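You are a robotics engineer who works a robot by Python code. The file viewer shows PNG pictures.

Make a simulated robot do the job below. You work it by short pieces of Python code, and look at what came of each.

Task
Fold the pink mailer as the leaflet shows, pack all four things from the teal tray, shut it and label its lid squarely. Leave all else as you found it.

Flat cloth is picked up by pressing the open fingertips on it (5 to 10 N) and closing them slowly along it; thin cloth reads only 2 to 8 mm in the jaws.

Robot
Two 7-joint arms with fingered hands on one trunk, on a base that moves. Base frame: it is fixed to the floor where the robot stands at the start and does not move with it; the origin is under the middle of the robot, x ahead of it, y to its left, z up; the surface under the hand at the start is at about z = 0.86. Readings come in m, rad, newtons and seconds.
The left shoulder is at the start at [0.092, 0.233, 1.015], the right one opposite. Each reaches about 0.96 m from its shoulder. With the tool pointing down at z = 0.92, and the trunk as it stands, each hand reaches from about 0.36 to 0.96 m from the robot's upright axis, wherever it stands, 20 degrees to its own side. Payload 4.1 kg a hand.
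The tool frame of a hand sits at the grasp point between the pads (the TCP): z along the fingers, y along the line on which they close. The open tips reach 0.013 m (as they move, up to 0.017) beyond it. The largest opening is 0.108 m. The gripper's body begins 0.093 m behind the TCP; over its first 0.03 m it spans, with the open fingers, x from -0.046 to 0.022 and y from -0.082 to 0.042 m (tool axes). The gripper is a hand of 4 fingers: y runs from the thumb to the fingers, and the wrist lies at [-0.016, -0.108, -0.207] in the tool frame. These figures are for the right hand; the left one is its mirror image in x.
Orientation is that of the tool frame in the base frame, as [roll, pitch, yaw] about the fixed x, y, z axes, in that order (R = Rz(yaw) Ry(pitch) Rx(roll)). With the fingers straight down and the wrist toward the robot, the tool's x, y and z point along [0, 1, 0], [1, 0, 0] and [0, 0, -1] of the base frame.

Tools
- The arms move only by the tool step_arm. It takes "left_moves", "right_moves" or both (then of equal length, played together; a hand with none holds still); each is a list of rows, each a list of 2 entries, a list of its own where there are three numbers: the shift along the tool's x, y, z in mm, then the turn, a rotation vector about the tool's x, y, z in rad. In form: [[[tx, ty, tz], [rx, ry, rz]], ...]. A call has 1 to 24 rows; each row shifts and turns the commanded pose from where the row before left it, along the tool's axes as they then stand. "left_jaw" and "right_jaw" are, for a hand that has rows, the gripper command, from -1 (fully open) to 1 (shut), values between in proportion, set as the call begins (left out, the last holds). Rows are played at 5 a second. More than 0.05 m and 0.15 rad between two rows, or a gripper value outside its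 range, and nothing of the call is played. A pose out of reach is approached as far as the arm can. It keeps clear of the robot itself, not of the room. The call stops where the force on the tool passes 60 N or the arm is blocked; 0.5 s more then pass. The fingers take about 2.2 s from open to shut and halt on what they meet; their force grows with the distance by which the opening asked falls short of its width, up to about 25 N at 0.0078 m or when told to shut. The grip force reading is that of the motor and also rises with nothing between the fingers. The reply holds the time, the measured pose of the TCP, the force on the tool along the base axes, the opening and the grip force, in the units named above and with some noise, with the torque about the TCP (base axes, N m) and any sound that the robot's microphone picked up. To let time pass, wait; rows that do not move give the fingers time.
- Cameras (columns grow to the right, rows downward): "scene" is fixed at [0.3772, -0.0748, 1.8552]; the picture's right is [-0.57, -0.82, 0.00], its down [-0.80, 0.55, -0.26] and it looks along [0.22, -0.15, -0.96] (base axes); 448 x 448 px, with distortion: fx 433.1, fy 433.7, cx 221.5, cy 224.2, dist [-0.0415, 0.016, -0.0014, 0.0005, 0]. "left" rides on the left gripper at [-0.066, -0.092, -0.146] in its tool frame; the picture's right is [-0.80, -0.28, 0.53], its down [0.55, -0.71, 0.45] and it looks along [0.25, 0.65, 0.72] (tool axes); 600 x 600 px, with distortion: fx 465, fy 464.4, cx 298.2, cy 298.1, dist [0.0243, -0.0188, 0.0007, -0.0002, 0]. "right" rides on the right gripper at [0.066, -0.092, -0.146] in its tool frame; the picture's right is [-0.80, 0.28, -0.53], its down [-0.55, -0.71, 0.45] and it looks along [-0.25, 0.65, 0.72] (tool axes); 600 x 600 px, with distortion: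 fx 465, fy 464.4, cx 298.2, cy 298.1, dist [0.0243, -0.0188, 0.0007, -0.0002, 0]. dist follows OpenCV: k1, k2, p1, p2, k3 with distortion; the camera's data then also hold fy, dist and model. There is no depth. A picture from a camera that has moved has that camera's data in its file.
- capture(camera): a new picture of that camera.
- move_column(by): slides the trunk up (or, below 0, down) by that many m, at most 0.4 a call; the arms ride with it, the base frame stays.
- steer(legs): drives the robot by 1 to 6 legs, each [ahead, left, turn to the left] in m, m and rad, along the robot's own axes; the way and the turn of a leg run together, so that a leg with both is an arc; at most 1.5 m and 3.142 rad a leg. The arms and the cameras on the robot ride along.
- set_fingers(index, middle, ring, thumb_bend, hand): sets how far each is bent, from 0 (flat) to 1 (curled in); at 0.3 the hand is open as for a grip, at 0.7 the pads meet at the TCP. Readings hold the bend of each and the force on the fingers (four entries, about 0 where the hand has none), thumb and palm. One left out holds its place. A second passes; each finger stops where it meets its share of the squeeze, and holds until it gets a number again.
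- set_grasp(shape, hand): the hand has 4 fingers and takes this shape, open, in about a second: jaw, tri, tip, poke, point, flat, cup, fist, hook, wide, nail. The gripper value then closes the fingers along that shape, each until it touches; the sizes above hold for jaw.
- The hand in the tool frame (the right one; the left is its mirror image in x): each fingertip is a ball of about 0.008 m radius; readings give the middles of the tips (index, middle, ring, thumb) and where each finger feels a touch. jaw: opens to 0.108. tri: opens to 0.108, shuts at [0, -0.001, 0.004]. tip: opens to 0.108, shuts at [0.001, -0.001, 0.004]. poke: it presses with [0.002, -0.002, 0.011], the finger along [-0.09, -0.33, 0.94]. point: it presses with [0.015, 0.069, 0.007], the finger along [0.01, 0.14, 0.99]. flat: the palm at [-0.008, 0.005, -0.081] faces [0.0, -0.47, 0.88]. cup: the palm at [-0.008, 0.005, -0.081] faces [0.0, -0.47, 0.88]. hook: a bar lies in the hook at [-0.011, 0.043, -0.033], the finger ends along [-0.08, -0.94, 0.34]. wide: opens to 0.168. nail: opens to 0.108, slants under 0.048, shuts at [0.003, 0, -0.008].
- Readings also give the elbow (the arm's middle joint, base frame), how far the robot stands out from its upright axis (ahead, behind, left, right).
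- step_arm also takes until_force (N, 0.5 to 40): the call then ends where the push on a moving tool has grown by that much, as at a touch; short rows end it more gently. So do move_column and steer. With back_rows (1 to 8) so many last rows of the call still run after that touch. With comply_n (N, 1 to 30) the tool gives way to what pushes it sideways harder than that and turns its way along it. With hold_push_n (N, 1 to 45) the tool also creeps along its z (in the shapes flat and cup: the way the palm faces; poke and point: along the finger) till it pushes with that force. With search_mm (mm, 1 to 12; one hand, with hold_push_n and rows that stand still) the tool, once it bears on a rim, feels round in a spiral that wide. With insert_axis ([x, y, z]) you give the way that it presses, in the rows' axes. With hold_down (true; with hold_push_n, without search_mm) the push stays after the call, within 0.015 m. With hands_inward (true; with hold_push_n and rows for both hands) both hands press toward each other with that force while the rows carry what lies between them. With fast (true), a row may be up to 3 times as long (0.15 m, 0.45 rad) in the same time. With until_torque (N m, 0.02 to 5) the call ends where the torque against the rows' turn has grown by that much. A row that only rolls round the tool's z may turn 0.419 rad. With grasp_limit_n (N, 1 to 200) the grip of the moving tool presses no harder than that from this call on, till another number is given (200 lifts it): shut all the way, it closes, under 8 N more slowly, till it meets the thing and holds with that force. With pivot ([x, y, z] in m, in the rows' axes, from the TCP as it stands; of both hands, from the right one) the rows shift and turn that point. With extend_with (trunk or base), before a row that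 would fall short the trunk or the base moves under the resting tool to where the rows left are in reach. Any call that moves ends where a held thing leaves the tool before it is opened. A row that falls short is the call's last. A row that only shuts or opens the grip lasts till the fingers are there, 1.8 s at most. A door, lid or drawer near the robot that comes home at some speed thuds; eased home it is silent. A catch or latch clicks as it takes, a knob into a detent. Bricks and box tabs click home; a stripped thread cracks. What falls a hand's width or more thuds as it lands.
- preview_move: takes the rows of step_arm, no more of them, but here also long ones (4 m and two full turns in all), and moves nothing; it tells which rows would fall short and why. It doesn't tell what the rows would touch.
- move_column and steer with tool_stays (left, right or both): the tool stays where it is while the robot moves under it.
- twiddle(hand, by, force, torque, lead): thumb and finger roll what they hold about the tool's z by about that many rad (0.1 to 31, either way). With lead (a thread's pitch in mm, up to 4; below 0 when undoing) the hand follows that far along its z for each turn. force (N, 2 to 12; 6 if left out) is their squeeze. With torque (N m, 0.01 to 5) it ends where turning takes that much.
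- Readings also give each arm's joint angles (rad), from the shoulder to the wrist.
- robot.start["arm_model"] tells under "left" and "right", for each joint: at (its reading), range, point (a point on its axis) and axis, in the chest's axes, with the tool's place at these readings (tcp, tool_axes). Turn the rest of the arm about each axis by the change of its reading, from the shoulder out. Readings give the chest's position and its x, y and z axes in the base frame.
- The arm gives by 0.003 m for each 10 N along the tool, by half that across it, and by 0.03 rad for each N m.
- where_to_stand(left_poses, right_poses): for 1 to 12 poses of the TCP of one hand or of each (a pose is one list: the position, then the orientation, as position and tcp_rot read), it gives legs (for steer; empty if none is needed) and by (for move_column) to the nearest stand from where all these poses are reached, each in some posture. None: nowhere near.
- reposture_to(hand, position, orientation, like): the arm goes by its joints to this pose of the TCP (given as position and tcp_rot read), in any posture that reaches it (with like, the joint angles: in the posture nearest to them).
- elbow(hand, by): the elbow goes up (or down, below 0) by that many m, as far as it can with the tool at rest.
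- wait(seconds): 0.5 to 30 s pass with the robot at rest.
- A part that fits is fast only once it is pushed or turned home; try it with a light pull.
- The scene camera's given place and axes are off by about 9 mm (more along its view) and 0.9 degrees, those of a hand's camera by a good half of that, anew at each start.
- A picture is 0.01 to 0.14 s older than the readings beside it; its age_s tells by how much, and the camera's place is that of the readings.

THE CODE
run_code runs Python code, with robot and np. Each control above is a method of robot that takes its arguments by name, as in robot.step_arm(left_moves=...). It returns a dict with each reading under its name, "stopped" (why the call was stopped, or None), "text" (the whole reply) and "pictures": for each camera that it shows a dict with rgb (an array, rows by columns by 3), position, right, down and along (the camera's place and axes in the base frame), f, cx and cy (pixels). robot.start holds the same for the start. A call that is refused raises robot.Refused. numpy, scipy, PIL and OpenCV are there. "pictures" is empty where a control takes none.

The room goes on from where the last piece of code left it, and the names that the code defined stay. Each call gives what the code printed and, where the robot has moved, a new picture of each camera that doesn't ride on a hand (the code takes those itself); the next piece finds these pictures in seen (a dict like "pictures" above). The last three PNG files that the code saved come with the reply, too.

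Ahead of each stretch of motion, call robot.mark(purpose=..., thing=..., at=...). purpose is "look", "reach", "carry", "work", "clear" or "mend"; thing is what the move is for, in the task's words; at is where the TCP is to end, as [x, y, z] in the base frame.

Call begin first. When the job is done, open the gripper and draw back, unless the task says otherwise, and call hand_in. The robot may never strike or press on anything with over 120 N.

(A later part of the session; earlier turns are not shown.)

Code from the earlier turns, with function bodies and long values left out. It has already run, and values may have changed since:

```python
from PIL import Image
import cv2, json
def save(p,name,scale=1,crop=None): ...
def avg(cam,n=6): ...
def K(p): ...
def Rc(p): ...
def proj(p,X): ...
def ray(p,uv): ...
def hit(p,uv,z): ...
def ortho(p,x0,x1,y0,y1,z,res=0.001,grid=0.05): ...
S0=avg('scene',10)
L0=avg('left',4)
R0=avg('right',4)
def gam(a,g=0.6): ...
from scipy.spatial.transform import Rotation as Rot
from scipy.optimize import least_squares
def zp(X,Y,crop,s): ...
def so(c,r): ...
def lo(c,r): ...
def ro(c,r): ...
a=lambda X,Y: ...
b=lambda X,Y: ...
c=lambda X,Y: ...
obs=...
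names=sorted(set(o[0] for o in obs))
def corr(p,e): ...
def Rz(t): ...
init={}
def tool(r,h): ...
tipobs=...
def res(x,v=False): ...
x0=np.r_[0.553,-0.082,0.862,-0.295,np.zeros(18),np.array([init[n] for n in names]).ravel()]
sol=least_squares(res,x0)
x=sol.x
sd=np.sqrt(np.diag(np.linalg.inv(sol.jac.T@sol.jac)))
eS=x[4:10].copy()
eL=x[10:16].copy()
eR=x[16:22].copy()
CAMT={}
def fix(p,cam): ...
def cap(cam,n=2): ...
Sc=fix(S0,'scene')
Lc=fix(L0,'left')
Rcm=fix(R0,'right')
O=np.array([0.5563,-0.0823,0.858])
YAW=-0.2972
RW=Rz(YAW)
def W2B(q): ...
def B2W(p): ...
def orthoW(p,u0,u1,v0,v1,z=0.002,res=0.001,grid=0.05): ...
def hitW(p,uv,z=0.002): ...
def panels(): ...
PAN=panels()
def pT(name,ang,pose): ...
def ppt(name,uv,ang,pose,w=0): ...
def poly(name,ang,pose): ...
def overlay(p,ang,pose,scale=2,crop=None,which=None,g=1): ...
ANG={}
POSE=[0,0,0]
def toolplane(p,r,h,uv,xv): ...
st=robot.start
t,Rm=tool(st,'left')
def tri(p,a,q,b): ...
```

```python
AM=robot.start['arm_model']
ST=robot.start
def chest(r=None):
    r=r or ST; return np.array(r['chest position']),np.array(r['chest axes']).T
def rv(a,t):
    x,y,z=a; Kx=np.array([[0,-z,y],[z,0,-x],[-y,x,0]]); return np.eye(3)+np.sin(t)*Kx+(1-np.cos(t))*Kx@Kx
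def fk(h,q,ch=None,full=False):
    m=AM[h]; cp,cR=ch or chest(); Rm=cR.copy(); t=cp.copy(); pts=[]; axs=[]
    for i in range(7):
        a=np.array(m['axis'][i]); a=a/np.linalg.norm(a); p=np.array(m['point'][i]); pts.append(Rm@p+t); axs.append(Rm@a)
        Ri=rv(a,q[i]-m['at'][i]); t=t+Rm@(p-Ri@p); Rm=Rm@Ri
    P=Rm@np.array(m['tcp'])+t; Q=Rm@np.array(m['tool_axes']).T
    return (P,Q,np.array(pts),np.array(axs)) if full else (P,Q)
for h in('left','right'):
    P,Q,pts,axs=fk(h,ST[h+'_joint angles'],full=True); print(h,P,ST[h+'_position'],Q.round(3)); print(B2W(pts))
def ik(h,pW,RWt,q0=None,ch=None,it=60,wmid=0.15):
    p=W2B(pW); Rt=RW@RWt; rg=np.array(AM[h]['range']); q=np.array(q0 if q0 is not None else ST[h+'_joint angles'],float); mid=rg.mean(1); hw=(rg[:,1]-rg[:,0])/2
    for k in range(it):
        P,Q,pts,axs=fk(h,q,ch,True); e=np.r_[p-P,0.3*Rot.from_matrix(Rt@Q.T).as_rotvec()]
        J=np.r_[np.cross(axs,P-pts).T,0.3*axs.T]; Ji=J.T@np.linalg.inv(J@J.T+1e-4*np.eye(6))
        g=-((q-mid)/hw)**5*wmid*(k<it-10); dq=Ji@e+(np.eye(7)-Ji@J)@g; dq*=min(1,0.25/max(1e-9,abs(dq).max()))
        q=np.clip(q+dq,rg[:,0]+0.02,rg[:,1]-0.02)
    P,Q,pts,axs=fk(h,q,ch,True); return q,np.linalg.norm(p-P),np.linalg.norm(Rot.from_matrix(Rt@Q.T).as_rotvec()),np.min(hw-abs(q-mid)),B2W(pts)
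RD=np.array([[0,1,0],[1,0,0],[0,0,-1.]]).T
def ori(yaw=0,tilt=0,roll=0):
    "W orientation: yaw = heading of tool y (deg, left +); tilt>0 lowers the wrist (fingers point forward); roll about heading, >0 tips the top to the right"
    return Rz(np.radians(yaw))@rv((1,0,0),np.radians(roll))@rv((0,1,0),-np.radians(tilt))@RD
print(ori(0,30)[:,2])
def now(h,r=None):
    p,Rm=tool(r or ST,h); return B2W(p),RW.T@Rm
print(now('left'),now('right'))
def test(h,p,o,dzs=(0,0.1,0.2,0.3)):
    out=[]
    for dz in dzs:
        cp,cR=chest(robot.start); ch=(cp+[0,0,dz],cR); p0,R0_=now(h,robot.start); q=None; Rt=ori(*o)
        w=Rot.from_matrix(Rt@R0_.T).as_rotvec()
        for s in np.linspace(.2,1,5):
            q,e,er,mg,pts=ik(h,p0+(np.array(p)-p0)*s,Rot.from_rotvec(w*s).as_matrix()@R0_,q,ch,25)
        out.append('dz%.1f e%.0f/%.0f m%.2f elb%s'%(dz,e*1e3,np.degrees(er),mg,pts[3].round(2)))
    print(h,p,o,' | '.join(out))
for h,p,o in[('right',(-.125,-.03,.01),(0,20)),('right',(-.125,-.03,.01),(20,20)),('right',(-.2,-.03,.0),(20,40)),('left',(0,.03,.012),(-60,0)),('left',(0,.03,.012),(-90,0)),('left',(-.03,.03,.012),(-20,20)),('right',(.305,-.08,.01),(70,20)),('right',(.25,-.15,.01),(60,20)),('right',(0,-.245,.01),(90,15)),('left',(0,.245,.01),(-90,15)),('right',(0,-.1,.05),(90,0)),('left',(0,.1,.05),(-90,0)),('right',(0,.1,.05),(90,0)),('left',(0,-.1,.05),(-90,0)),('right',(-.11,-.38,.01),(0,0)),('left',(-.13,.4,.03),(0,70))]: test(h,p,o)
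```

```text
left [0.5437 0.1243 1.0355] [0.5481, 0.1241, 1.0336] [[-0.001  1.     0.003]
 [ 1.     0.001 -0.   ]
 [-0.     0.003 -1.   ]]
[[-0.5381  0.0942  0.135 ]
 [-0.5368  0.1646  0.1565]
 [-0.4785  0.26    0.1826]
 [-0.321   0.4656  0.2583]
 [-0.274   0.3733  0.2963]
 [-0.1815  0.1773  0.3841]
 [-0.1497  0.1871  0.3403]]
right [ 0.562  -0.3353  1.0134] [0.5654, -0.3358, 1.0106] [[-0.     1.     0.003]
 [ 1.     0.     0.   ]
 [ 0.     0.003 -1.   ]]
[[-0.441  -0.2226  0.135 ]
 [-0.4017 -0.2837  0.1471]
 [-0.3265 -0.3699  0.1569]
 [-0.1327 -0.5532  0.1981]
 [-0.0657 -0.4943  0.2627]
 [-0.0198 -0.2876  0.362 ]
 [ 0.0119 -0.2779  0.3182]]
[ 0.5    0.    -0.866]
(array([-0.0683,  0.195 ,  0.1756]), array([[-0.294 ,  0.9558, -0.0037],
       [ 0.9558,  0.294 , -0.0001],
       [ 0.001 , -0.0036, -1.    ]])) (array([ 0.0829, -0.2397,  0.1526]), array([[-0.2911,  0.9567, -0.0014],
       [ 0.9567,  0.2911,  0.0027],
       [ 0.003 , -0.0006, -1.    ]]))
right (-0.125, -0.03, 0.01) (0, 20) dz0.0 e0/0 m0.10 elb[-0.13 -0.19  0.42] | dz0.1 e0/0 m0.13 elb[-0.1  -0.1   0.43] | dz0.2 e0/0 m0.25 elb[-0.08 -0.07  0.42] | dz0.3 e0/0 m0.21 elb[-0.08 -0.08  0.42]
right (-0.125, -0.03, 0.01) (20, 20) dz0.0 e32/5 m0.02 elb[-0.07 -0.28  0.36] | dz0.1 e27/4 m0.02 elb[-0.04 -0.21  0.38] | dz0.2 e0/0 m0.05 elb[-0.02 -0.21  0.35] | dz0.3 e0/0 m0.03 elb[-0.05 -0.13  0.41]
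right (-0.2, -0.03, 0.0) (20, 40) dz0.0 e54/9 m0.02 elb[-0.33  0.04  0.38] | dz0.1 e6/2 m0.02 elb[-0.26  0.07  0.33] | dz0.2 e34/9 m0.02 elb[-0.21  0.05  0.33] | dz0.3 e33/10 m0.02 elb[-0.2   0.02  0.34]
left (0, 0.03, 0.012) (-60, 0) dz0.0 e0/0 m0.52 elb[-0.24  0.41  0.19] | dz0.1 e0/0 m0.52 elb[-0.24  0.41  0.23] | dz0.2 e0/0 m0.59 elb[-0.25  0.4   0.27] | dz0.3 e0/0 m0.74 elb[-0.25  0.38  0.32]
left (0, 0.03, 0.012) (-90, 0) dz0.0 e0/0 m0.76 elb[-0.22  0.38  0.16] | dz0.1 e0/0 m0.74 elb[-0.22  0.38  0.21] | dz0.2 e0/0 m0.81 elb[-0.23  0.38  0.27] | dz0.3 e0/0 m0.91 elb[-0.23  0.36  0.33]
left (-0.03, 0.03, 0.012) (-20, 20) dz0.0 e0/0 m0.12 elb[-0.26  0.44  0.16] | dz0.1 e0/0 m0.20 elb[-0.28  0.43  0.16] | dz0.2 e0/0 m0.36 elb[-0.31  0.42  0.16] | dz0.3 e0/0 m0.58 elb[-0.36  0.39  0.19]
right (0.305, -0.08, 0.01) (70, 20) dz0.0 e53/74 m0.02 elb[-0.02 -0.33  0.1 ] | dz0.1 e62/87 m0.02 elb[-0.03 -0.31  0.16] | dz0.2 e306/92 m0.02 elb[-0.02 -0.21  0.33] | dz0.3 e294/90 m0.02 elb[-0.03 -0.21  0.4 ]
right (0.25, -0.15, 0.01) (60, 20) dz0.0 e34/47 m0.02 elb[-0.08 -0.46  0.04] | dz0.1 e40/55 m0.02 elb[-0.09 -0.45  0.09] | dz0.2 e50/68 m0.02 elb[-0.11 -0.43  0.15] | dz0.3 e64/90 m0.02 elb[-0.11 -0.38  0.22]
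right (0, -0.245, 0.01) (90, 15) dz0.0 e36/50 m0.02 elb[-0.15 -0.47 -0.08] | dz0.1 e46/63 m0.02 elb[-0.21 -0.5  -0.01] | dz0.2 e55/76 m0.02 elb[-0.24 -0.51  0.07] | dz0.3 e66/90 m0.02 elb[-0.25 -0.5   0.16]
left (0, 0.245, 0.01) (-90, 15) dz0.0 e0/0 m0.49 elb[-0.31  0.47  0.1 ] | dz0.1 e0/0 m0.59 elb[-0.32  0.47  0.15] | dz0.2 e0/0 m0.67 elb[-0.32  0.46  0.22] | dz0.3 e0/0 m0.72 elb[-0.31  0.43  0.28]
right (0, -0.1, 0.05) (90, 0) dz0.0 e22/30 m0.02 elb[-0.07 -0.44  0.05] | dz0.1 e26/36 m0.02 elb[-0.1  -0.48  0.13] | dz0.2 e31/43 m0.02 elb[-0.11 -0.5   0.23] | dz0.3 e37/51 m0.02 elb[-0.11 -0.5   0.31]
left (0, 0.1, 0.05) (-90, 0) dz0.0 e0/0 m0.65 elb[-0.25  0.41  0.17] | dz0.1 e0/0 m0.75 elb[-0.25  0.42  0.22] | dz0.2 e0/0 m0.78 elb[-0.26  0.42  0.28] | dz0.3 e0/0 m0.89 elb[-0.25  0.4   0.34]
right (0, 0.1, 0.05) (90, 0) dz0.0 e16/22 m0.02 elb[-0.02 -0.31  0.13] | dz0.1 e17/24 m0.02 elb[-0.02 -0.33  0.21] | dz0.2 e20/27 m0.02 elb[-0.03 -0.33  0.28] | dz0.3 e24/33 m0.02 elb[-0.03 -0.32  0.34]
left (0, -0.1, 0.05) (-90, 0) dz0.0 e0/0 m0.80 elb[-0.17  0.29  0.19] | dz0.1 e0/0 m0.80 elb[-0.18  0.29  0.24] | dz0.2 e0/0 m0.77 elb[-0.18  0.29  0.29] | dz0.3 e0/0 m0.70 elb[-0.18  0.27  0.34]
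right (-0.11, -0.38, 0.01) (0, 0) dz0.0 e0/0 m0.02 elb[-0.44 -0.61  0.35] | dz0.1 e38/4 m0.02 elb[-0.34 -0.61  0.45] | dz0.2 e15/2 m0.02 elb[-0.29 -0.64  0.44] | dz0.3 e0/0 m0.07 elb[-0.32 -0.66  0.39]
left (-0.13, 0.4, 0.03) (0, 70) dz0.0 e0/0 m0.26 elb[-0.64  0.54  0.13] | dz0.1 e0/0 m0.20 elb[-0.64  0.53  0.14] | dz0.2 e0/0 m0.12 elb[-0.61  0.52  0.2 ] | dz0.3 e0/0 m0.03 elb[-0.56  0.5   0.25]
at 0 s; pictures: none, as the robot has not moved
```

```python
print('leaflet',tri(Sc,(208.3,43.6),Rcm,(536,20)),tri(Sc,(222.5,151.5),Rcm,(267,260)))
LEAF=[hitW(Sc,[(222.5,151.5)],0)[0],hitW(Sc,[(378.5,108)],0)[0]]; print(LEAF)
# hand as spheres (right hand; mirrored in x for the left)
def chain(pts,rs,step=0.008):
    out=[]
    for i in range(len(pts)-1):
        a,b=np.array(pts[i],float),np.array(pts[i+1],float); n=max(1,int(np.ceil(np.linalg.norm(b-a)/step)))
        for s in np.arange(n)/n: out.append(np.r_[a+(b-a)*s,rs[i]+(rs[i+1]-rs[i])*s])
    out.append(np.r_[pts[-1],rs[-1]]); return np.array(out)
MCP=[np.array(a) for a in((.010,.028,-.080),(-.012,.028,-.082),(-.033,.024,-.082))]; FL=[.092,.100,.094]
def finger(i,tip):
    a=MCP[i]; tip=np.array(tip,float); d=tip-a; c=np.linalg.norm(d); e=d/c; n=np.array([0,e[2],-e[1]])
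    l=np.array([.46,.29,.25])*FL[i]
    def pts(k):
        an=np.array([0,k,1.8*k]); return np.cumsum(np.c_[l*np.cos(an),-l*np.sin(an)],0)
    ks=np.linspace(0,1.7,60); k=ks[np.argmin([abs(np.linalg.norm(pts(k)[-1])-c) for k in ks])]; Pp=pts(k); th=-np.arctan2(Pp[-1,1],Pp[-1,0])
    Pp=Pp@np.array([[np.cos(th),np.sin(th)],[-np.sin(th),np.cos(th)]])
    return chain([a,a+e*Pp[0,0]+n*Pp[0,1],a+e*Pp[1,0]+n*Pp[1,1],tip],[.013,.011,.0095,.008])
def thumb(tip,ip=None,mp=None):
    tip=np.array(tip,float); a=np.array([0,-.025,-.105])
    ip=np.array(ip) if ip is not None else tip+[0,0.006*(-tip[1]-0.035)/0.026,-.021]
    mp=np.array(mp) if mp is not None else (ip*0.68+a*0.32)+[0,0.0,0]
    return chain([a,mp,ip,tip],[.02,.013,.0105,.008])
BODY=np.r_[chain([(0.003,.022,-.095),(-.003,-.05,-.155)],[.02,.024],.015),chain([(-.029,.02,-.095),(-.026,-.05,-.155)],[.02,.024],.015),chain([(-.016,-.06,-.15),(-.016,-.108,-.207)],[.036,.045],.02),chain([(.07,-.099,-.154),(.03,-.1,-.18)],[.02,.012],.012)]
def hand(h,tips,**kw):
    tips=np.array(tips,float)*([-1,1,1] if h=='left' else 1)
    parts=[finger(i,tips[i]) for i in range(3)]+[thumb(tips[3],**kw),BODY]
    S_=np.concatenate(parts); tag=np.concatenate([[i]*len(p) for i,p in enumerate(parts)])
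    if h=='left': S_=S_*[-1,1,1,1]
    return S_,tag
def place(S_,p,Rm): return np.c_[S_[:,:3]@Rm.T+p,S_[:,3]]
def armS(pts): return np.r_[chain([pts[1],pts[3]],[.06,.055],.04),chain([pts[3],pts[4],pts[5]],[.055,.05,.05],.03),chain([pts[5],pts[6]],[.05,.048],.03)]
def drawS(im,p,Ss,scale,crop=(0,0),col=(255,255,0)):
    X=W2B(Ss[:,:3]); c=(X-p['position'])@Rc(p).T; ok=(c[:,2]>0.04)&(np.hypot(c[:,0],c[:,1])<1.1*c[:,2])
    if not ok.any(): return im
    uv=(proj(p,X[ok])+.5-crop[:2])*scale-.5; m=np.zeros(im.shape[:2],np.uint8)
    for (a_,b_),r_ in zip(uv,Ss[ok,3]/c[ok,2]*p['f']*scale): cv2.circle(m,(int(a_),int(b_)),int(r_),255,-1)
    cv2.drawContours(im,cv2.findContours(m,cv2.RETR_LIST,cv2.CHAIN_APPROX_NONE)[0],-1,col,1); return im
im=overlay(Sc,ANG,POSE,2.5)
for h in('left','right'):
    Hs,tg=hand(h,ST[h+'_fingertips']); drawS(im,Sc,place(Hs,*now(h)),2.5); drawS(im,Sc,armS(B2W(fk(h,ST[h+'_joint angles'],full=True)[2])),2.5,col=(0,255,255))
save(im,'s.png')
im=overlay(Lc,ANG,POSE,1.5); Hs,tg=hand('left',ST['left_fingertips'])
for k in range(4): drawS(im,Lc,place(Hs[tg==k],*now('left')),1.5)
save(im,'l.png')
QR=np.array([1.138,1.407,-0.431,1.815,1.405,-1.642,0.627])
q,e,er,mg,pts=ik('right',*now('right'),QR); print(q,e,er,mg,pts)
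def test(h,p,o,dzs=(0,0.1,0.2,0.3),q0=None):
    out=[]
    for dz in dzs:
        cp,cR=chest(robot.start); ch=(cp+[0,0,dz],cR); p0,R0_=now(h,robot.start); q=QR if h=='right' else None; Rt=ori(*o)
        w=Rot.from_matrix(Rt@R0_.T).as_rotvec()
        for s in np.linspace(.2,1,5):
            q,e,er,mg,pts=ik(h,p0+(np.array(p)-p0)*s,Rot.from_rotvec(w*s).as_matrix()@R0_,q,ch,25)
        out.append('dz%.1f e%.0f/%.0f m%.2f elb%s'%(dz,e*1e3,np.degrees(er),mg,pts[3].round(2)))
    print(h,p,o,' | '.join(out),q.round(2))
for h,p,o in[('right',(-.125,-.03,.01),(0,20)),('right',(-.125,-.0,.01),(30,20)),('right',(.315,-.08,.01),(65,20)),('right',(0,-.245,.01),(90,15)),('right',(0,-.1,.05),(90,0)),('right',(0,-.07,.22),(120,10)),('right',(-.11,-.38,.01),(0,0)),('right',(-.11,-.38,.01),(90,0)),('right',(-.13,-.48,.01),(90,0)),('left',(-.125,.03,.01),(-20,20))]: test(h,p,o)
```

```text
leaflet (array([ 0.4037, -0.1942,  0.2389]), np.float64(0.0009916097799569398)) (array([ 0.2676, -0.1834,  0.0049]), np.float64(0.0007223834153637694))
[array([ 0.27  , -0.1845,  0.    ]), array([ 0.2679, -0.6072, -0.    ])]
[ 1.3522  1.5791 -0.8421  2.2222  1.4697 -1.4207  1.0281] 4.47545209131181e-16 3.9359023144075723e-16 0.29108537018253333 [[-0.441  -0.2226  0.135 ]
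 [-0.4006 -0.282   0.1513]
 [-0.3384 -0.3751  0.177 ]
 [-0.1711 -0.5739  0.2498]
 [-0.1198 -0.4823  0.2834]
 [-0.0157 -0.2873  0.3595]
 [ 0.016  -0.2775  0.3157]]
right (-0.125, -0.03, 0.01) (0, 20) dz0.0 e116/19 m0.02 elb[-0.07 -0.25  0.35] | dz0.1 e85/13 m0.02 elb[-0.04 -0.19  0.35] | dz0.2 e0/0 m0.26 elb[-0.39 -0.28 -0.05] | dz0.3 e0/0 m0.46 elb[-0.4  -0.34  0.05] [-0.04  0.2  -1.03  2.05 -0.89 -1.55  1.22]
right (-0.125, -0.0, 0.01) (30, 20) dz0.0 e117/18 m0.02 elb[-0.03 -0.35  0.09] | dz0.1 e40/7 m0.02 elb[-0.17 -0.33 -0.06] | dz0.2 e0/0 m0.09 elb[-0.23 -0.4   0.01] | dz0.3 e0/0 m0.34 elb[-0.3  -0.42  0.09] [ 0.15  0.51 -1.18  2.17 -0.56 -1.27  1.16]
right (0.315, -0.08, 0.01) (65, 20) dz0.0 e0/0 m1.03 elb[-0.04 -0.4   0.09] | dz0.1 e0/0 m1.14 elb[-0.05 -0.4   0.14] | dz0.2 e0/0 m1.03 elb[-0.06 -0.38  0.2 ] | dz0.3 e0/0 m0.68 elb[-0.06 -0.32  0.27] [ 0.94  0.56 -0.64  0.71  1.8  -0.78 -1.1 ]
right (0, -0.245, 0.01) (90, 15) dz0.0 e0/0 m0.35 elb[-0.23 -0.62  0.08] | dz0.1 e0/0 m0.35 elb[-0.24 -0.63  0.16] | dz0.2 e0/0 m0.42 elb[-0.24 -0.62  0.25] | dz0.3 e0/0 m0.58 elb[-0.22 -0.61  0.32] [ 0.3   1.28 -0.69  1.94  1.99 -0.69 -1.12]
right (0, -0.1, 0.05) (90, 0) dz0.0 e0/0 m0.30 elb[-0.1  -0.52  0.16] | dz0.1 e0/0 m0.25 elb[-0.11 -0.52  0.2 ] | dz0.2 e0/0 m0.29 elb[-0.12 -0.52  0.25] | dz0.3 e0/0 m0.40 elb[-0.13 -0.52  0.31] [ 0.7   1.08 -1.03  2.11  1.26 -0.84 -0.21]
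right (0, -0.07, 0.22) (120, 10) dz0.0 e0/0 m0.39 elb[-0.05 -0.43  0.2 ] | dz0.1 e0/0 m0.50 elb[-0.06 -0.45  0.24] | dz0.2 e0/0 m0.55 elb[-0.07 -0.47  0.29] | dz0.3 e0/0 m0.53 elb[-0.08 -0.48  0.35] [ 0.89  1.02 -0.67  1.98  1.98 -1.27 -0.8 ]
right (-0.11, -0.38, 0.01) (0, 0) dz0.0 e198/20 m0.02 elb[-0.49 -0.59  0.36] | dz0.1 e117/12 m0.02 elb[-0.34 -0.55  0.5 ] | dz0.2 e48/5 m0.02 elb[-0.3  -0.65  0.43] | dz0.3 e0/0 m0.11 elb[-0.37 -0.67  0.36] [-0.39  1.39 -0.65  2.4  -0.13 -1.02  1.67]
right (-0.11, -0.38, 0.01) (90, 0) dz0.0 e0/0 m0.16 elb[-0.39 -0.64  0.3 ] | dz0.1 e0/0 m0.13 elb[-0.34 -0.63  0.41] | dz0.2 e0/0 m0.20 elb[-0.29 -0.63  0.46] | dz0.3 e0/0 m0.30 elb[-0.28 -0.65  0.46] [ 0.09  1.69 -0.81  2.21  1.93 -0.47 -1.12]
right (-0.13, -0.48, 0.01) (90, 0) dz0.0 e0/0 m0.21 elb[-0.45 -0.64  0.27] | dz0.1 e0/0 m0.29 elb[-0.44 -0.67  0.14] | dz0.2 e0/0 m0.43 elb[-0.28 -0.61  0.51] | dz0.3 e0/0 m0.44 elb[-0.31 -0.66  0.49] [-0.34  1.77 -0.44  2.    2.43 -0.6  -1.7 ]
left (-0.125, 0.03, 0.01) (-20, 20) dz0.0 e93/12 m0.02 elb[-0.28  0.45  0.16] | dz0.1 e37/5 m0.02 elb[-0.29  0.44  0.14] | dz0.2 e0/0 m0.13 elb[-0.35  0.43  0.14] | dz0.3 e0/0 m0.38 elb[-0.42  0.41  0.17] [ 0.54  0.66 -1.47  2.14 -0.36 -1.02  1.28]
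at 0 s; pictures: s.png, l.png
```

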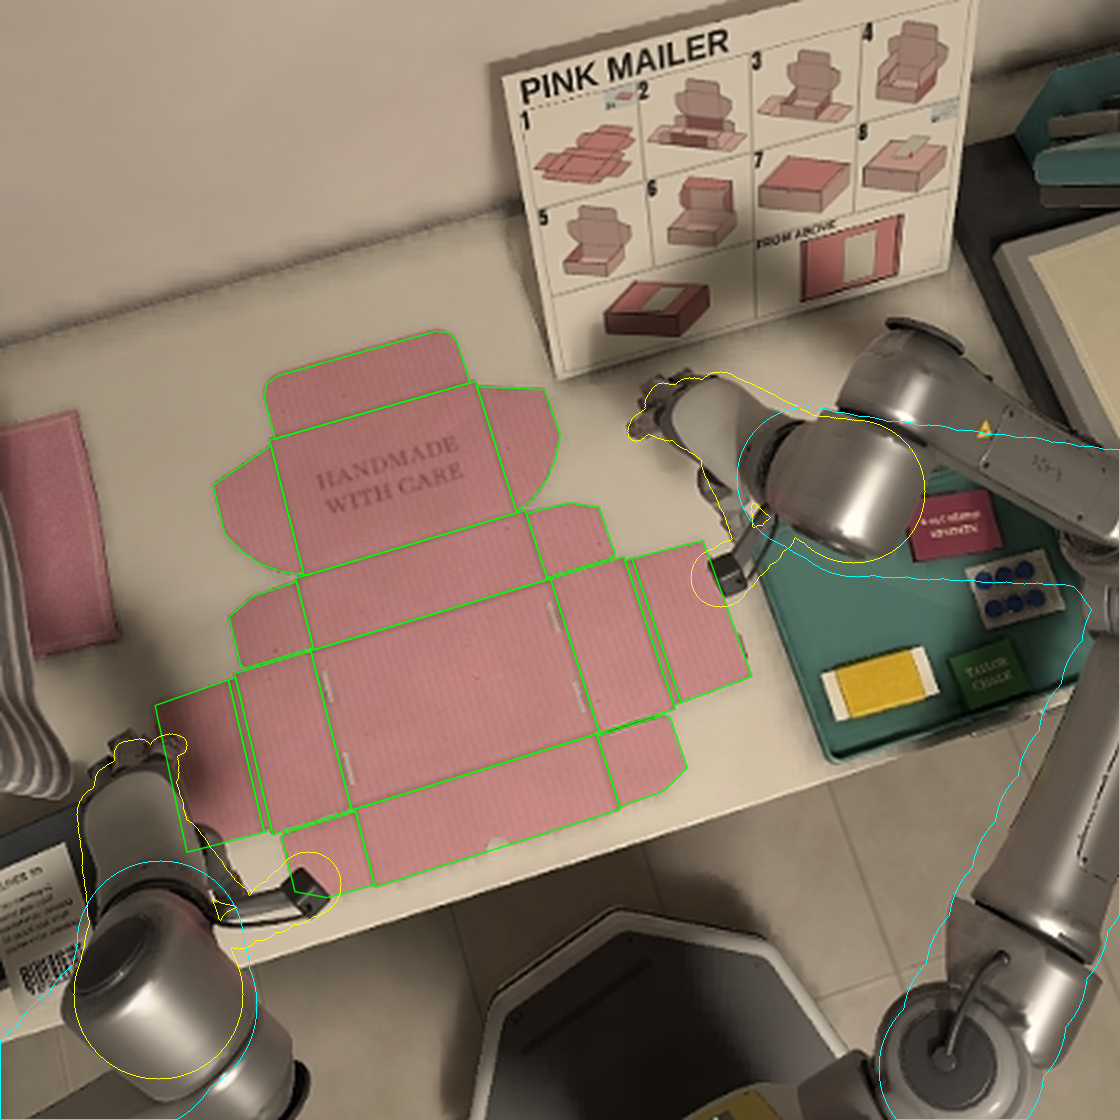

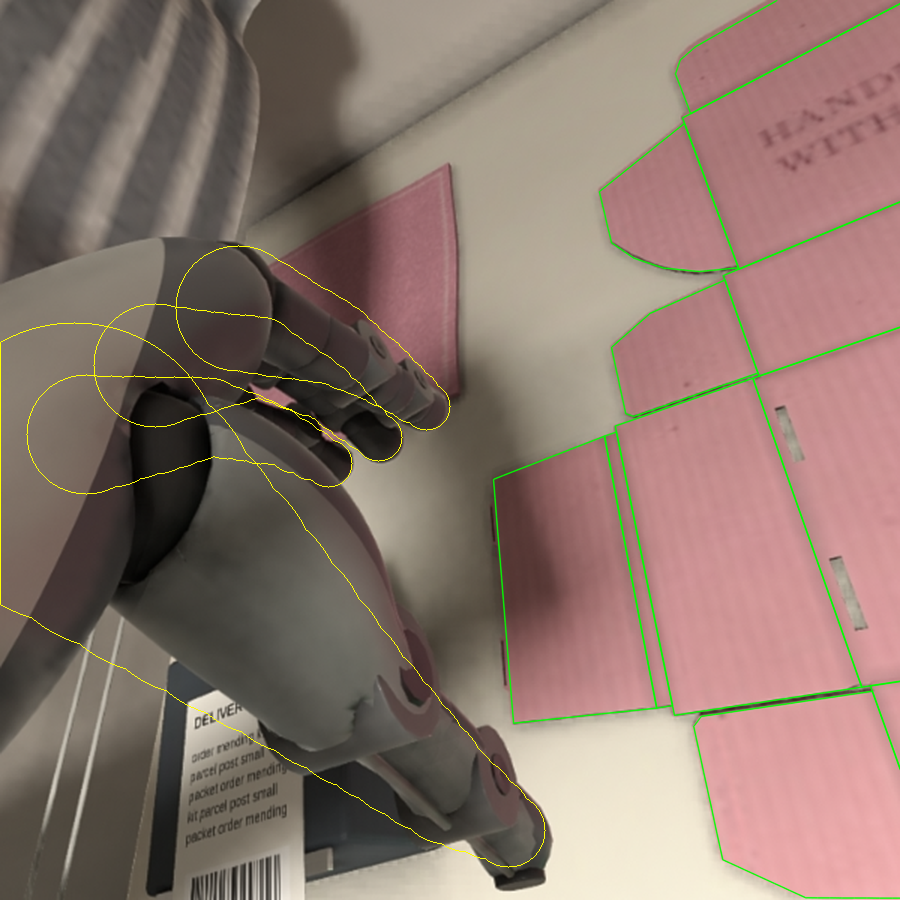

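```python
def armS(h,q,ch=None):
    P,Q,pts,axs=fk(h,q,ch,True); e=pts[4]+axs[4]*((pts[5]-pts[4])@axs[4]); o=(e-pts[5])/np.linalg.norm(e-pts[5])
    p=B2W(pts); e=B2W(e+o*0.005)
    return np.r_[chain([p[1],p[3]],[.06,.055],.04),chain([p[3],p[4],e],[.055,.048,.048],.03),chain([e,p[5],p[6]],[.046,.048,.048],.03)]
def dpoly(X,Q):
    n=np.cross(Q[1]-Q[0],Q[2]-Q[1]); n/=np.linalg.norm(n); s=(X-Q[0])@n; ins=np.ones(len(X),bool); dm=np.full(len(X),9.)
    for i in range(len(Q)):
        a,b=Q[i],Q[(i+1)%len(Q)]; e=b-a; ins&=((X-a)@np.cross(n,e))>=-1e-9
        t=np.clip((X-a)@e/(e@e),0,1); dm=np.minimum(dm,np.linalg.norm(X-a-t[:,None]*e,axis=1))
    return np.where(ins,abs(s),dm)
def dbox(X,lo,hi): 
    d=np.maximum(np.array(lo)-X,X-np.array(hi)); return np.linalg.norm(np.maximum(d,0),axis=1)+np.minimum(d.max(1),0)
LEAFQ=np.array([[.268,-.184,0],[.268,-.607,0],[.43,-.607,.285],[.43,-.19,.285]])
def env(Ss):
    X,r=Ss[:,:3],Ss[:,3]
    return dict(leaf=(dpoly(X,LEAFQ)-r).min(),cloth=(dbox(X,(-.045,.255,.18),(.48,.7,1.))-r).min(),table=(dbox(X,(-.18,-1,-.2),(.48,.55,0))-r).min(),tray=(dbox(X,(-.165,-.62,0),(.075,-.305,.02))-r).min())
def dss(A,B): return (np.linalg.norm(A[:,None,:3]-B[None,:,:3],axis=2)-A[:,None,3]-B[None,:,3]).min()
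def fmt(d): return ' '.join('%s %.0f'%(k,v*1e3) for k,v in d.items())
cp,cR=chest(); CH=(cp+[0,0,.27],cR)
HR,_=hand('right',ST['right_fingertips']); HL,_=hand('left',ST['left_fingertips'])
qL,*_=ik('left',*now('left'),None,CH); AL=np.r_[armS('left',qL,CH),place(HL,*now('left'))]; print(qL,fmt(env(AL)))
q0=np.array(ST['right_joint angles'])
for tgt in[((.2,-.13,.15),(65,20)),((.15,-.14,.22),(65,20))]:
    q1,e,er,mg,pts=ik('right',tgt[0],ori(*tgt[1]),[0.9,0.8,-0.7,1.4,1.6,-0.9,-0.6],CH); print(q1,e,mg)
    for s in np.linspace(0,1,9):
        q=q0+(q1-q0)*s; P,Q=fk('right',q,CH); A=np.r_[armS('right',q,CH),place(HR,B2W(P),RW.T@Q)]
        print(round(s,2),B2W(P).round(2),fmt(env(A)),'L %.0f'%(dss(A,AL)*1e3))
```

```text
[ 1.2856  1.0182 -1.4312  2.4056  0.7205 -1.4865  1.7486] leaf 497 cloth 4 table 163 tray 489
[ 0.68    1.0376 -0.5957  1.7637  1.4428 -0.7539 -0.2464] 2.482534153247273e-16 0.7495687014469179
0.0 [ 0.08 -0.24  0.43] leaf 307 cloth 437 table 394 tray 377 L 350
0.12 [ 0.02 -0.13  0.45] leaf 365 cloth 348 table 381 tray 364 L 277
0.25 [-0.02 -0.07  0.53] leaf 417 cloth 285 table 366 tray 347 L 247
0.38 [ 0.01 -0.07  0.62] leaf 381 cloth 274 table 347 tray 327 L 285
0.5 [ 0.11 -0.1   0.66] leaf 351 cloth 293 table 323 tray 303 L 352
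0.62 [ 0.23 -0.14  0.6 ] leaf 286 cloth 325 table 299 tray 279 L 352
0.75 [ 0.31 -0.16  0.47] leaf 202 cloth 344 table 274 tray 254 L 352
0.88 [ 0.3  -0.15  0.29] leaf 97 cloth 340 table 248 tray 228 L 352
1.0 [ 0.2  -0.13  0.15] leaf 129 cloth 319 table 119 tray 185 L 339
[ 0.6674  1.1933 -0.5462  1.9965  1.4292 -0.7728 -0.0441] 3.3306690738754696e-16 0.5167432574136712
0.0 [ 0.08 -0.24  0.43] leaf 307 cloth 437 table 394 tray 377 L 350
0.12 [ 0.01 -0.14  0.45] leaf 371 cloth 351 table 384 tray 366 L 276
0.25 [-0.04 -0.08  0.53] leaf 438 cloth 290 table 372 tray 354 L 238
0.38 [-0.02 -0.07  0.62] leaf 412 cloth 276 table 359 tray 339 L 267
0.5 [ 0.06 -0.1   0.67] leaf 392 cloth 292 table 342 tray 322 L 334
0.62 [ 0.17 -0.13  0.63] leaf 344 cloth 318 table 323 tray 303 L 352
0.75 [ 0.24 -0.15  0.51] leaf 274 cloth 335 table 304 tray 284 L 352
0.88 [ 0.24 -0.15  0.36] leaf 176 cloth 336 table 285 tray 265 L 352
1.0 [ 0.15 -0.14  0.22] leaf 191 cloth 329 table 189 tray 208 L 319
at 0 s; pictures: none, as the robot has not moved
```

```python
def show(r,hs=('left','right')):
    print('t',r.get('time'),'stopped:',r['stopped'])
    for h in hs:
        p,Rm=now(h,r); print(h,'W',(p*1e3).round(1),'y',Rm[:,1].round(3),'z',Rm[:,2].round(3),'F',(np.array(r[h+'_force'])@RW).round(1),'gap',r[h+'_finger_gap'],'ff',r[h+'_finger forces'],'q',np.array(r[h+'_joint angles']).round(2))
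    known=('time','left_','right_','trunk travel','robot x','stands out','chest ')
    for l in r['text'].split('\n'):
        if not l.startswith(known): print('  >',l)
def do(f,**kw):
    global ST
    r=f(**kw); ST=r; return r
def eul(Rw): return list(Rot.from_matrix(RW@Rw).as_euler('xyz'))
def mark(purpose,thing,pW): robot.mark(purpose=purpose,thing=thing,at=[round(float(a),4) for a in W2B(pW)])
mark('reach','pink mailer',(.15,-.14,.22))
r=do(robot.move_column,by=0.27,tool_stays='left'); show(r); print(r['chest position'])
try:
    r=do(robot.reposture_to,hand='right',position=list(W2B((.15,-.14,.22))),orientation=eul(ori(65,20)),like=list(q1)); show(r)
except robot.Refused as e: print('refused',e)
Rp=cap('right'); save(Rp,'r.png',1.5)
```

```text
t 4.6 stopped: None
left W [-68.4 195.  175.3] y [ 0.956  0.294 -0.004] z [-0.004 -0.    -1.   ] F [0.4 0.2 0.3] gap 0.1078 ff [0.0, 0.1, 0.0, 0.0, 0.1, 0.1] q [ 1.12  0.96 -1.23  2.42  0.7  -1.62  1.65]
right W [  84.1 -239.4  422.6] y [ 0.956  0.293 -0.001] z [-0.001  0.003 -1.   ] F [0.1 0.2 0.3] gap 0.1078 ff [0.0, 0.1, 0.0, 0.0, 0.0, 0.0] q [ 1.14  1.4  -0.42  1.81 -1.74  1.65 -2.52]
[0.0047, -0.0016, 1.2598]
t 9.2 stopped: None
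left W [-68.6 195.  175.9] y [ 0.956  0.294 -0.004] z [-0.004  0.001 -1.   ] F [ 0.3 -0.6 -0.4] gap 0.1078 ff [0.1, 0.0, 0.0, 0.0, 0.0, 0.0] q [ 1.12  0.96 -1.23  2.42  0.7  -1.62  1.65]
right W [ 149.5 -140.1  220.9] y [0.396 0.852 0.343] z [ 0.144  0.312 -0.939] F [ 0.4 -0.1  0.5] gap 0.1078 ff [0.0, 0.1, 0.1, 0.0, 0.0, 0.1] q [ 0.66  1.2  -0.53  2.01  1.43 -0.78 -0.04]
at 9 s; pictures: scene, r.png
```

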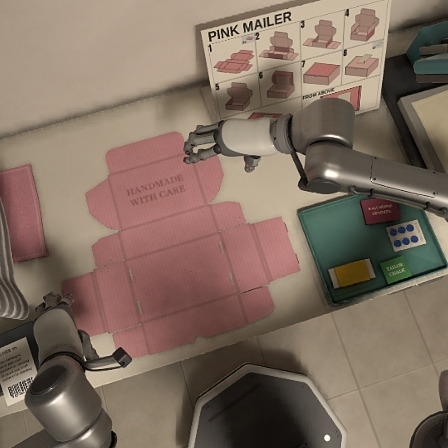

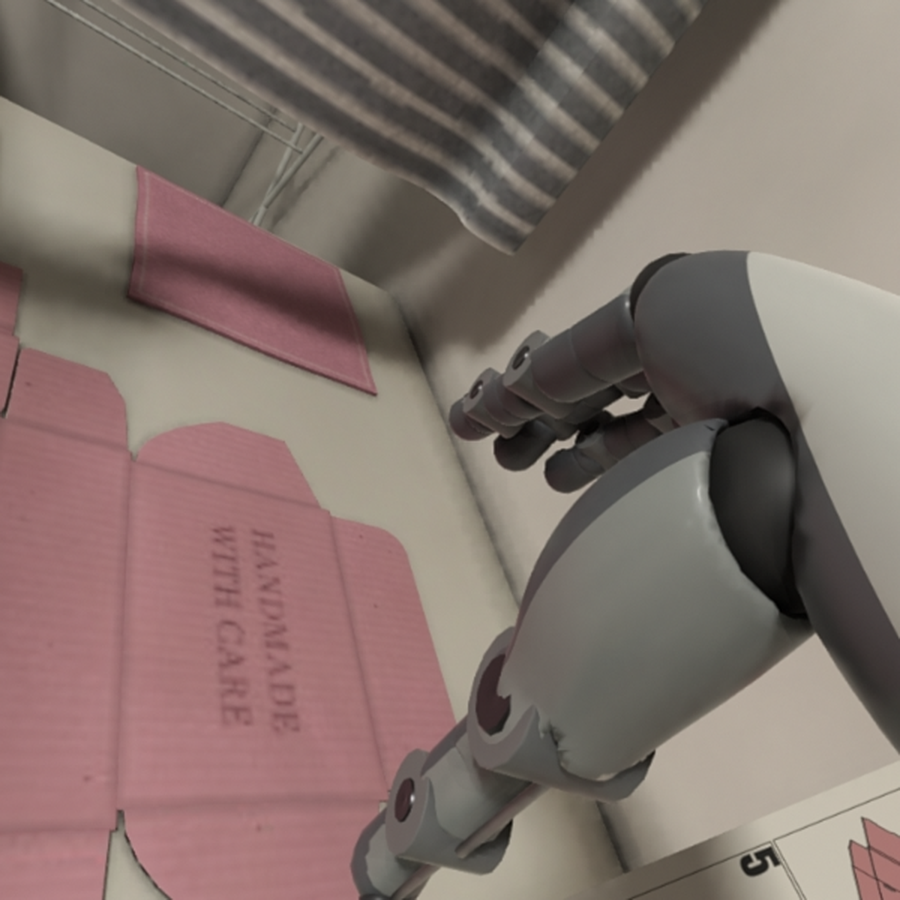

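```python
S1=cap('scene',8)
from scipy.interpolate import PchipInterpolator, CubicSpline
def path(keys,n=None,dp=0.03,dr=0.11,ease=True):
    "smooth rows through key poses [(p,R),...]; first key is the start"
    P=np.array([k[0] for k in keys],float); R0_=keys[0][1]; Wv=np.array([Rot.from_matrix(k[1]@R0_.T).as_rotvec() for k in keys])
    d=np.maximum(np.linalg.norm(np.diff(P,axis=0),axis=1)/dp,np.linalg.norm(np.diff(Wv,axis=0),axis=1)/dr)+1e-6; t=np.r_[0,np.cumsum(d)]
    f=PchipInterpolator(t,np.c_[P,Wv]); n=n or max(1,int(np.ceil(t[-1]*(1.2 if ease else 1))))
    s=np.arange(1,n+1)/n
    if ease: s=0.55*s+0.45*(1-np.cos(np.pi*s))/2
    return [(x_[:3],Rot.from_rotvec(x_[3:]).as_matrix()@R0_) for x_ in f(s*t[-1])]
def rows(start,poses):
    p0,R0_=start; out=[]
    for p,Rm in poses:
        out.append([[round(float(a),3) for a in R0_.T@(np.array(p)-p0)*1e3],[round(float(a),5) for a in Rot.from_matrix(R0_.T@Rm).as_rotvec()]]); p0,R0_=np.array(p,float),Rm
    return out
def jaw(g): return float(np.clip(1-2*g/0.108,-1,1))
def go(left=None,right=None,n=None,dp=0.03,dr=0.11,ease=True,raw=False,prev=False,start=None,quiet=False,**kw):
    ks={h:k for h,k in(('left',left),('right',right)) if k is not None}; stt={h:(start or {}).get(h) or now(h) for h in ks}
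    if raw: ps=ks
    else:
        n=n or max(len(path([stt[h]]+k,None,dp,dr,ease)) for h,k in ks.items()); ps={h:path([stt[h]]+k,n,dp,dr,ease) for h,k in ks.items()}
    mv={h+'_moves':rows(stt[h],ps[h]) for h in ks}
    if prev: print(len(list(mv.values())[0]),'rows',robot.preview_move(**mv)['text']); return ps
    r=do(robot.step_arm,**mv,**kw)
    if not quiet: show(r,tuple(ks))
    return r
mark('reach','pink mailer',(-.055,.04,.04))
r=do(robot.set_grasp,shape='poke',hand='left'); print(r['left_fingertips'],r['left_bend'])
r=do(robot.set_grasp,shape='nail',hand='right'); print(r['right_fingertips'],r['right_bend'])
KL=[(np.array([-.06,.09,.11]),ori(-15,8)),(np.array([-.055,.04,.035]),ori(-30,15))]
KR=[(np.array([.27,-.125,.12]),ori(65,20)),(np.array([.315,-.10,.05]),ori(65,20))]
ps=go(KL,KR,prev=True)
for h in ps:
    q=ST[h+'_joint angles']; Hs,_=hand(h,ST[h+'_fingertips'])
    for p,Rm in ps[h][1::2]+ps[h][-1:]:
        q,e,er,mg,_=ik(h,p,Rm,q,it=20); print(h,p.round(3),round(mg,2),fmt(env(np.r_[armS(h,q),place(Hs,p,Rm)])))
```

```text
[[-0.0017, 0.0054, 0.0049], [0.0109, -0.0039, -0.0485], [0.0268, -0.0083, -0.055], [-0.0055, -0.0013, -0.0424]] [0.67, 0.92, 0.93, 1.0]
[[-0.0006, 0.057, 0.0047], [-0.0095, -0.0039, -0.0463], [-0.0265, -0.008, -0.0576], [-0.0074, -0.0619, 0.0019]] [0.32, 0.9, 0.93, 0.31]
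10 rows every row is in reach
left fingertips at the last pose, as now bent (base frame): [[0.513, -0.03, 0.89], [0.511, -0.009, 0.941], [0.519, 0.007, 0.949], [0.501, -0.021, 0.936]]
right fingertips at the last pose, as now bent (base frame): [[0.866, -0.23, 0.922], [0.823, -0.292, 0.949], [0.831, -0.309, 0.958], [0.796, -0.318, 0.884]]
left [-0.066  0.168  0.167] 0.11 leaf 498 cloth 36 table 156 tray 470
left [-0.064  0.13   0.145] 0.13 leaf 462 cloth 76 table 133 tray 441
left [-0.06   0.092  0.112] 0.19 leaf 421 cloth 112 table 100 tray 394
left [-0.057  0.06   0.071] 0.29 leaf 386 cloth 123 table 59 tray 353
left [-0.055  0.04   0.035] 0.39 leaf 364 cloth 128 table 23 tray 326
left [-0.055  0.04   0.035] 0.38 leaf 364 cloth 128 table 23 tray 326
right [ 0.183 -0.139  0.2  ] 0.65 leaf 164 cloth 336 table 169 tray 204
right [ 0.226 -0.134  0.166] 0.84 leaf 114 cloth 331 table 135 tray 207
right [ 0.267 -0.126  0.124] 1.08 leaf 58 cloth 326 table 93 tray 194
right [ 0.297 -0.113  0.082] 1.17 leaf 17 cloth 321 table 51 tray 179
right [ 0.315 -0.1    0.05 ] 0.97 leaf 18 cloth 317 table 19 tray 166
right [ 0.315 -0.1    0.05 ] 0.97 leaf 18 cloth 317 table 19 tray 164
at 12 s; pictures: scene
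```

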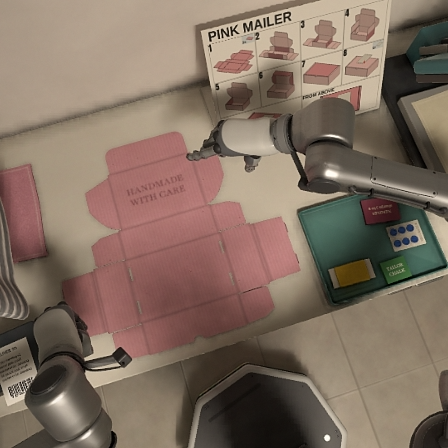

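```python
KR=[(np.array([.27,-.118,.125]),ori(58,20)),(np.array([.305,-.10,.055]),ori(55,20))]
r=go(KL,KR,right_jaw=jaw(0.044)); print(r['right_fingertips'],r['right_bend'],r['left_fingertips'])
Rp=cap('right'); Lp=cap('left')
save(overlay(Rp,ANG,POSE,1.8,g=0.8),'r.png'); save(overlay(Lp,ANG,POSE,1.8),'l.png')
```

```text
t 14.9 stopped: None
left W [-53.9  39.3  36.1] y [ 0.834 -0.485  0.262] z [ 0.228 -0.13  -0.965] F [-0.9 -0.5  0.3] gap 0.0 ff [0.0, 0.0, 0.0, 0.0, 0.1, 0.1] q [ 0.86  0.73 -1.47  2.14  0.07 -0.88  1.16]
right W [ 304.6 -100.4   54.3] y [0.542 0.769 0.34 ] z [ 0.197  0.276 -0.941] F [ 0.5  0.7 -0.1] gap 0.044 ff [0.0, 0.0, 0.0, 0.0, 0.0, 0.1] q [ 0.79  0.77 -0.7   1.3   1.33 -0.63 -0.32]
  > left joints allow a turn about the tool's z of: [3.491, -1.396]
  > right joints allow a turn about the tool's z of: [2.618, -0.698]
[[0.0, 0.0296, -0.007], [-0.01, -0.004, -0.0512], [-0.0262, -0.0072, -0.0609], [-0.0006, -0.0302, -0.0094]] [0.59, 0.93, 0.95, 0.3] [[-0.0029, 0.001, 0.003], [0.0094, -0.0039, -0.0496], [0.0272, -0.0072, -0.0598], [-0.0066, -0.0028, -0.0446]]
at 15 s; pictures: scene, r.png, l.png
```

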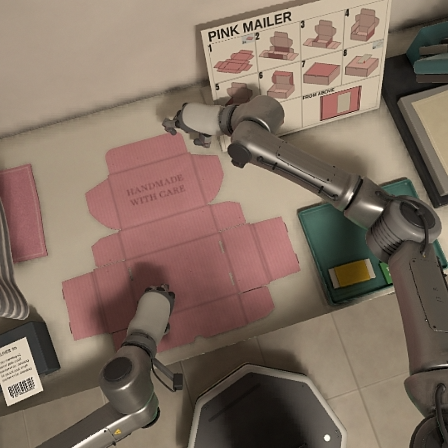

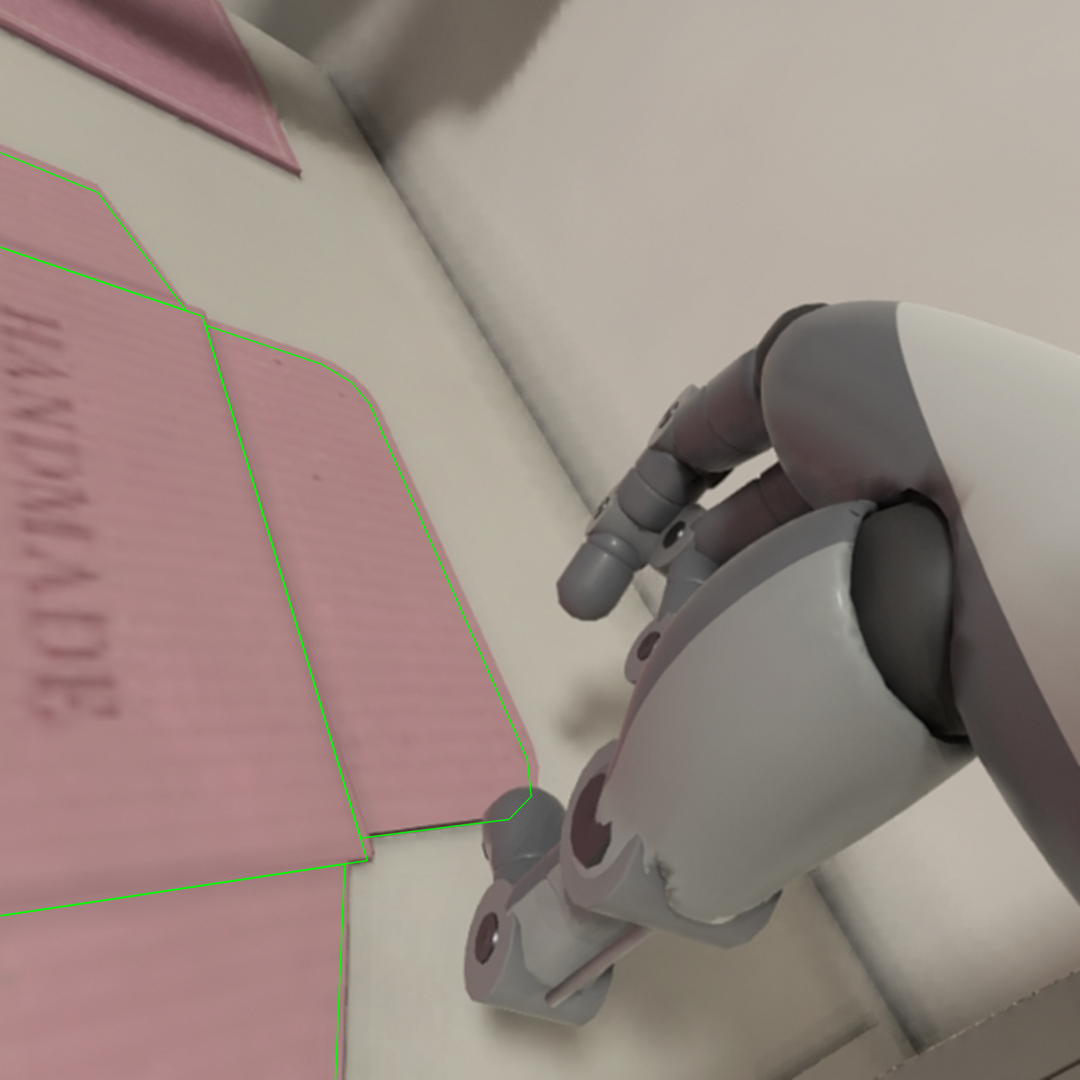

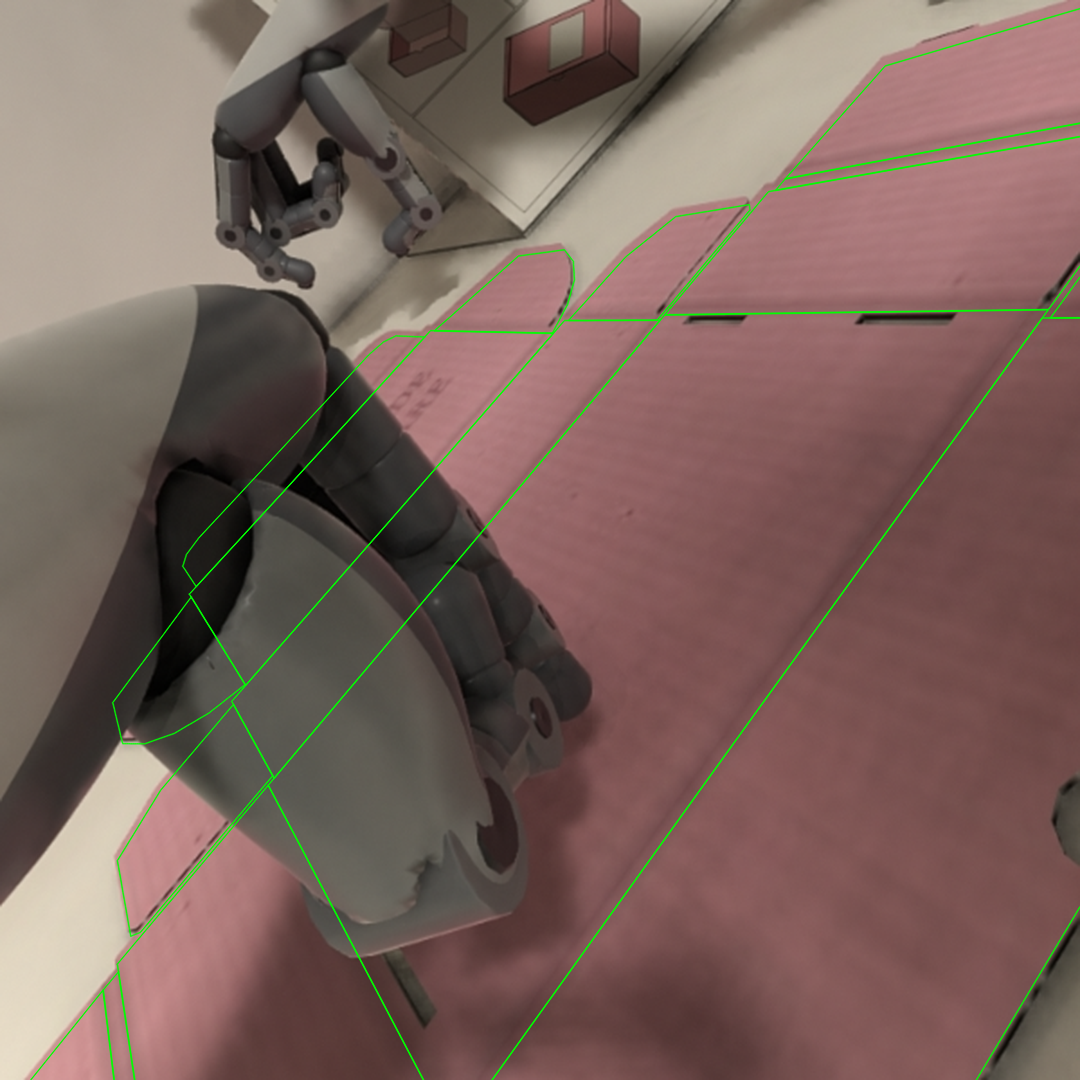

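```python
Lp=cap('left',8); Rp=cap('right',4); Sp=cap('scene',6)
VIEWS=[('left',Lp,ST),('right',Rp,ST),('scene',Sp,ST)]
save(gam(Lp['rgb'],0.7),'l.png',7,(110,20,270,180))
save(gam(Rp['rgb'],0.7),'r.png',6,(180,410,360,590))
save(Sp,'s.png',6,(130,70,300,200))
```

```text
at 15 s; pictures: l.png, r.png, s.png
```

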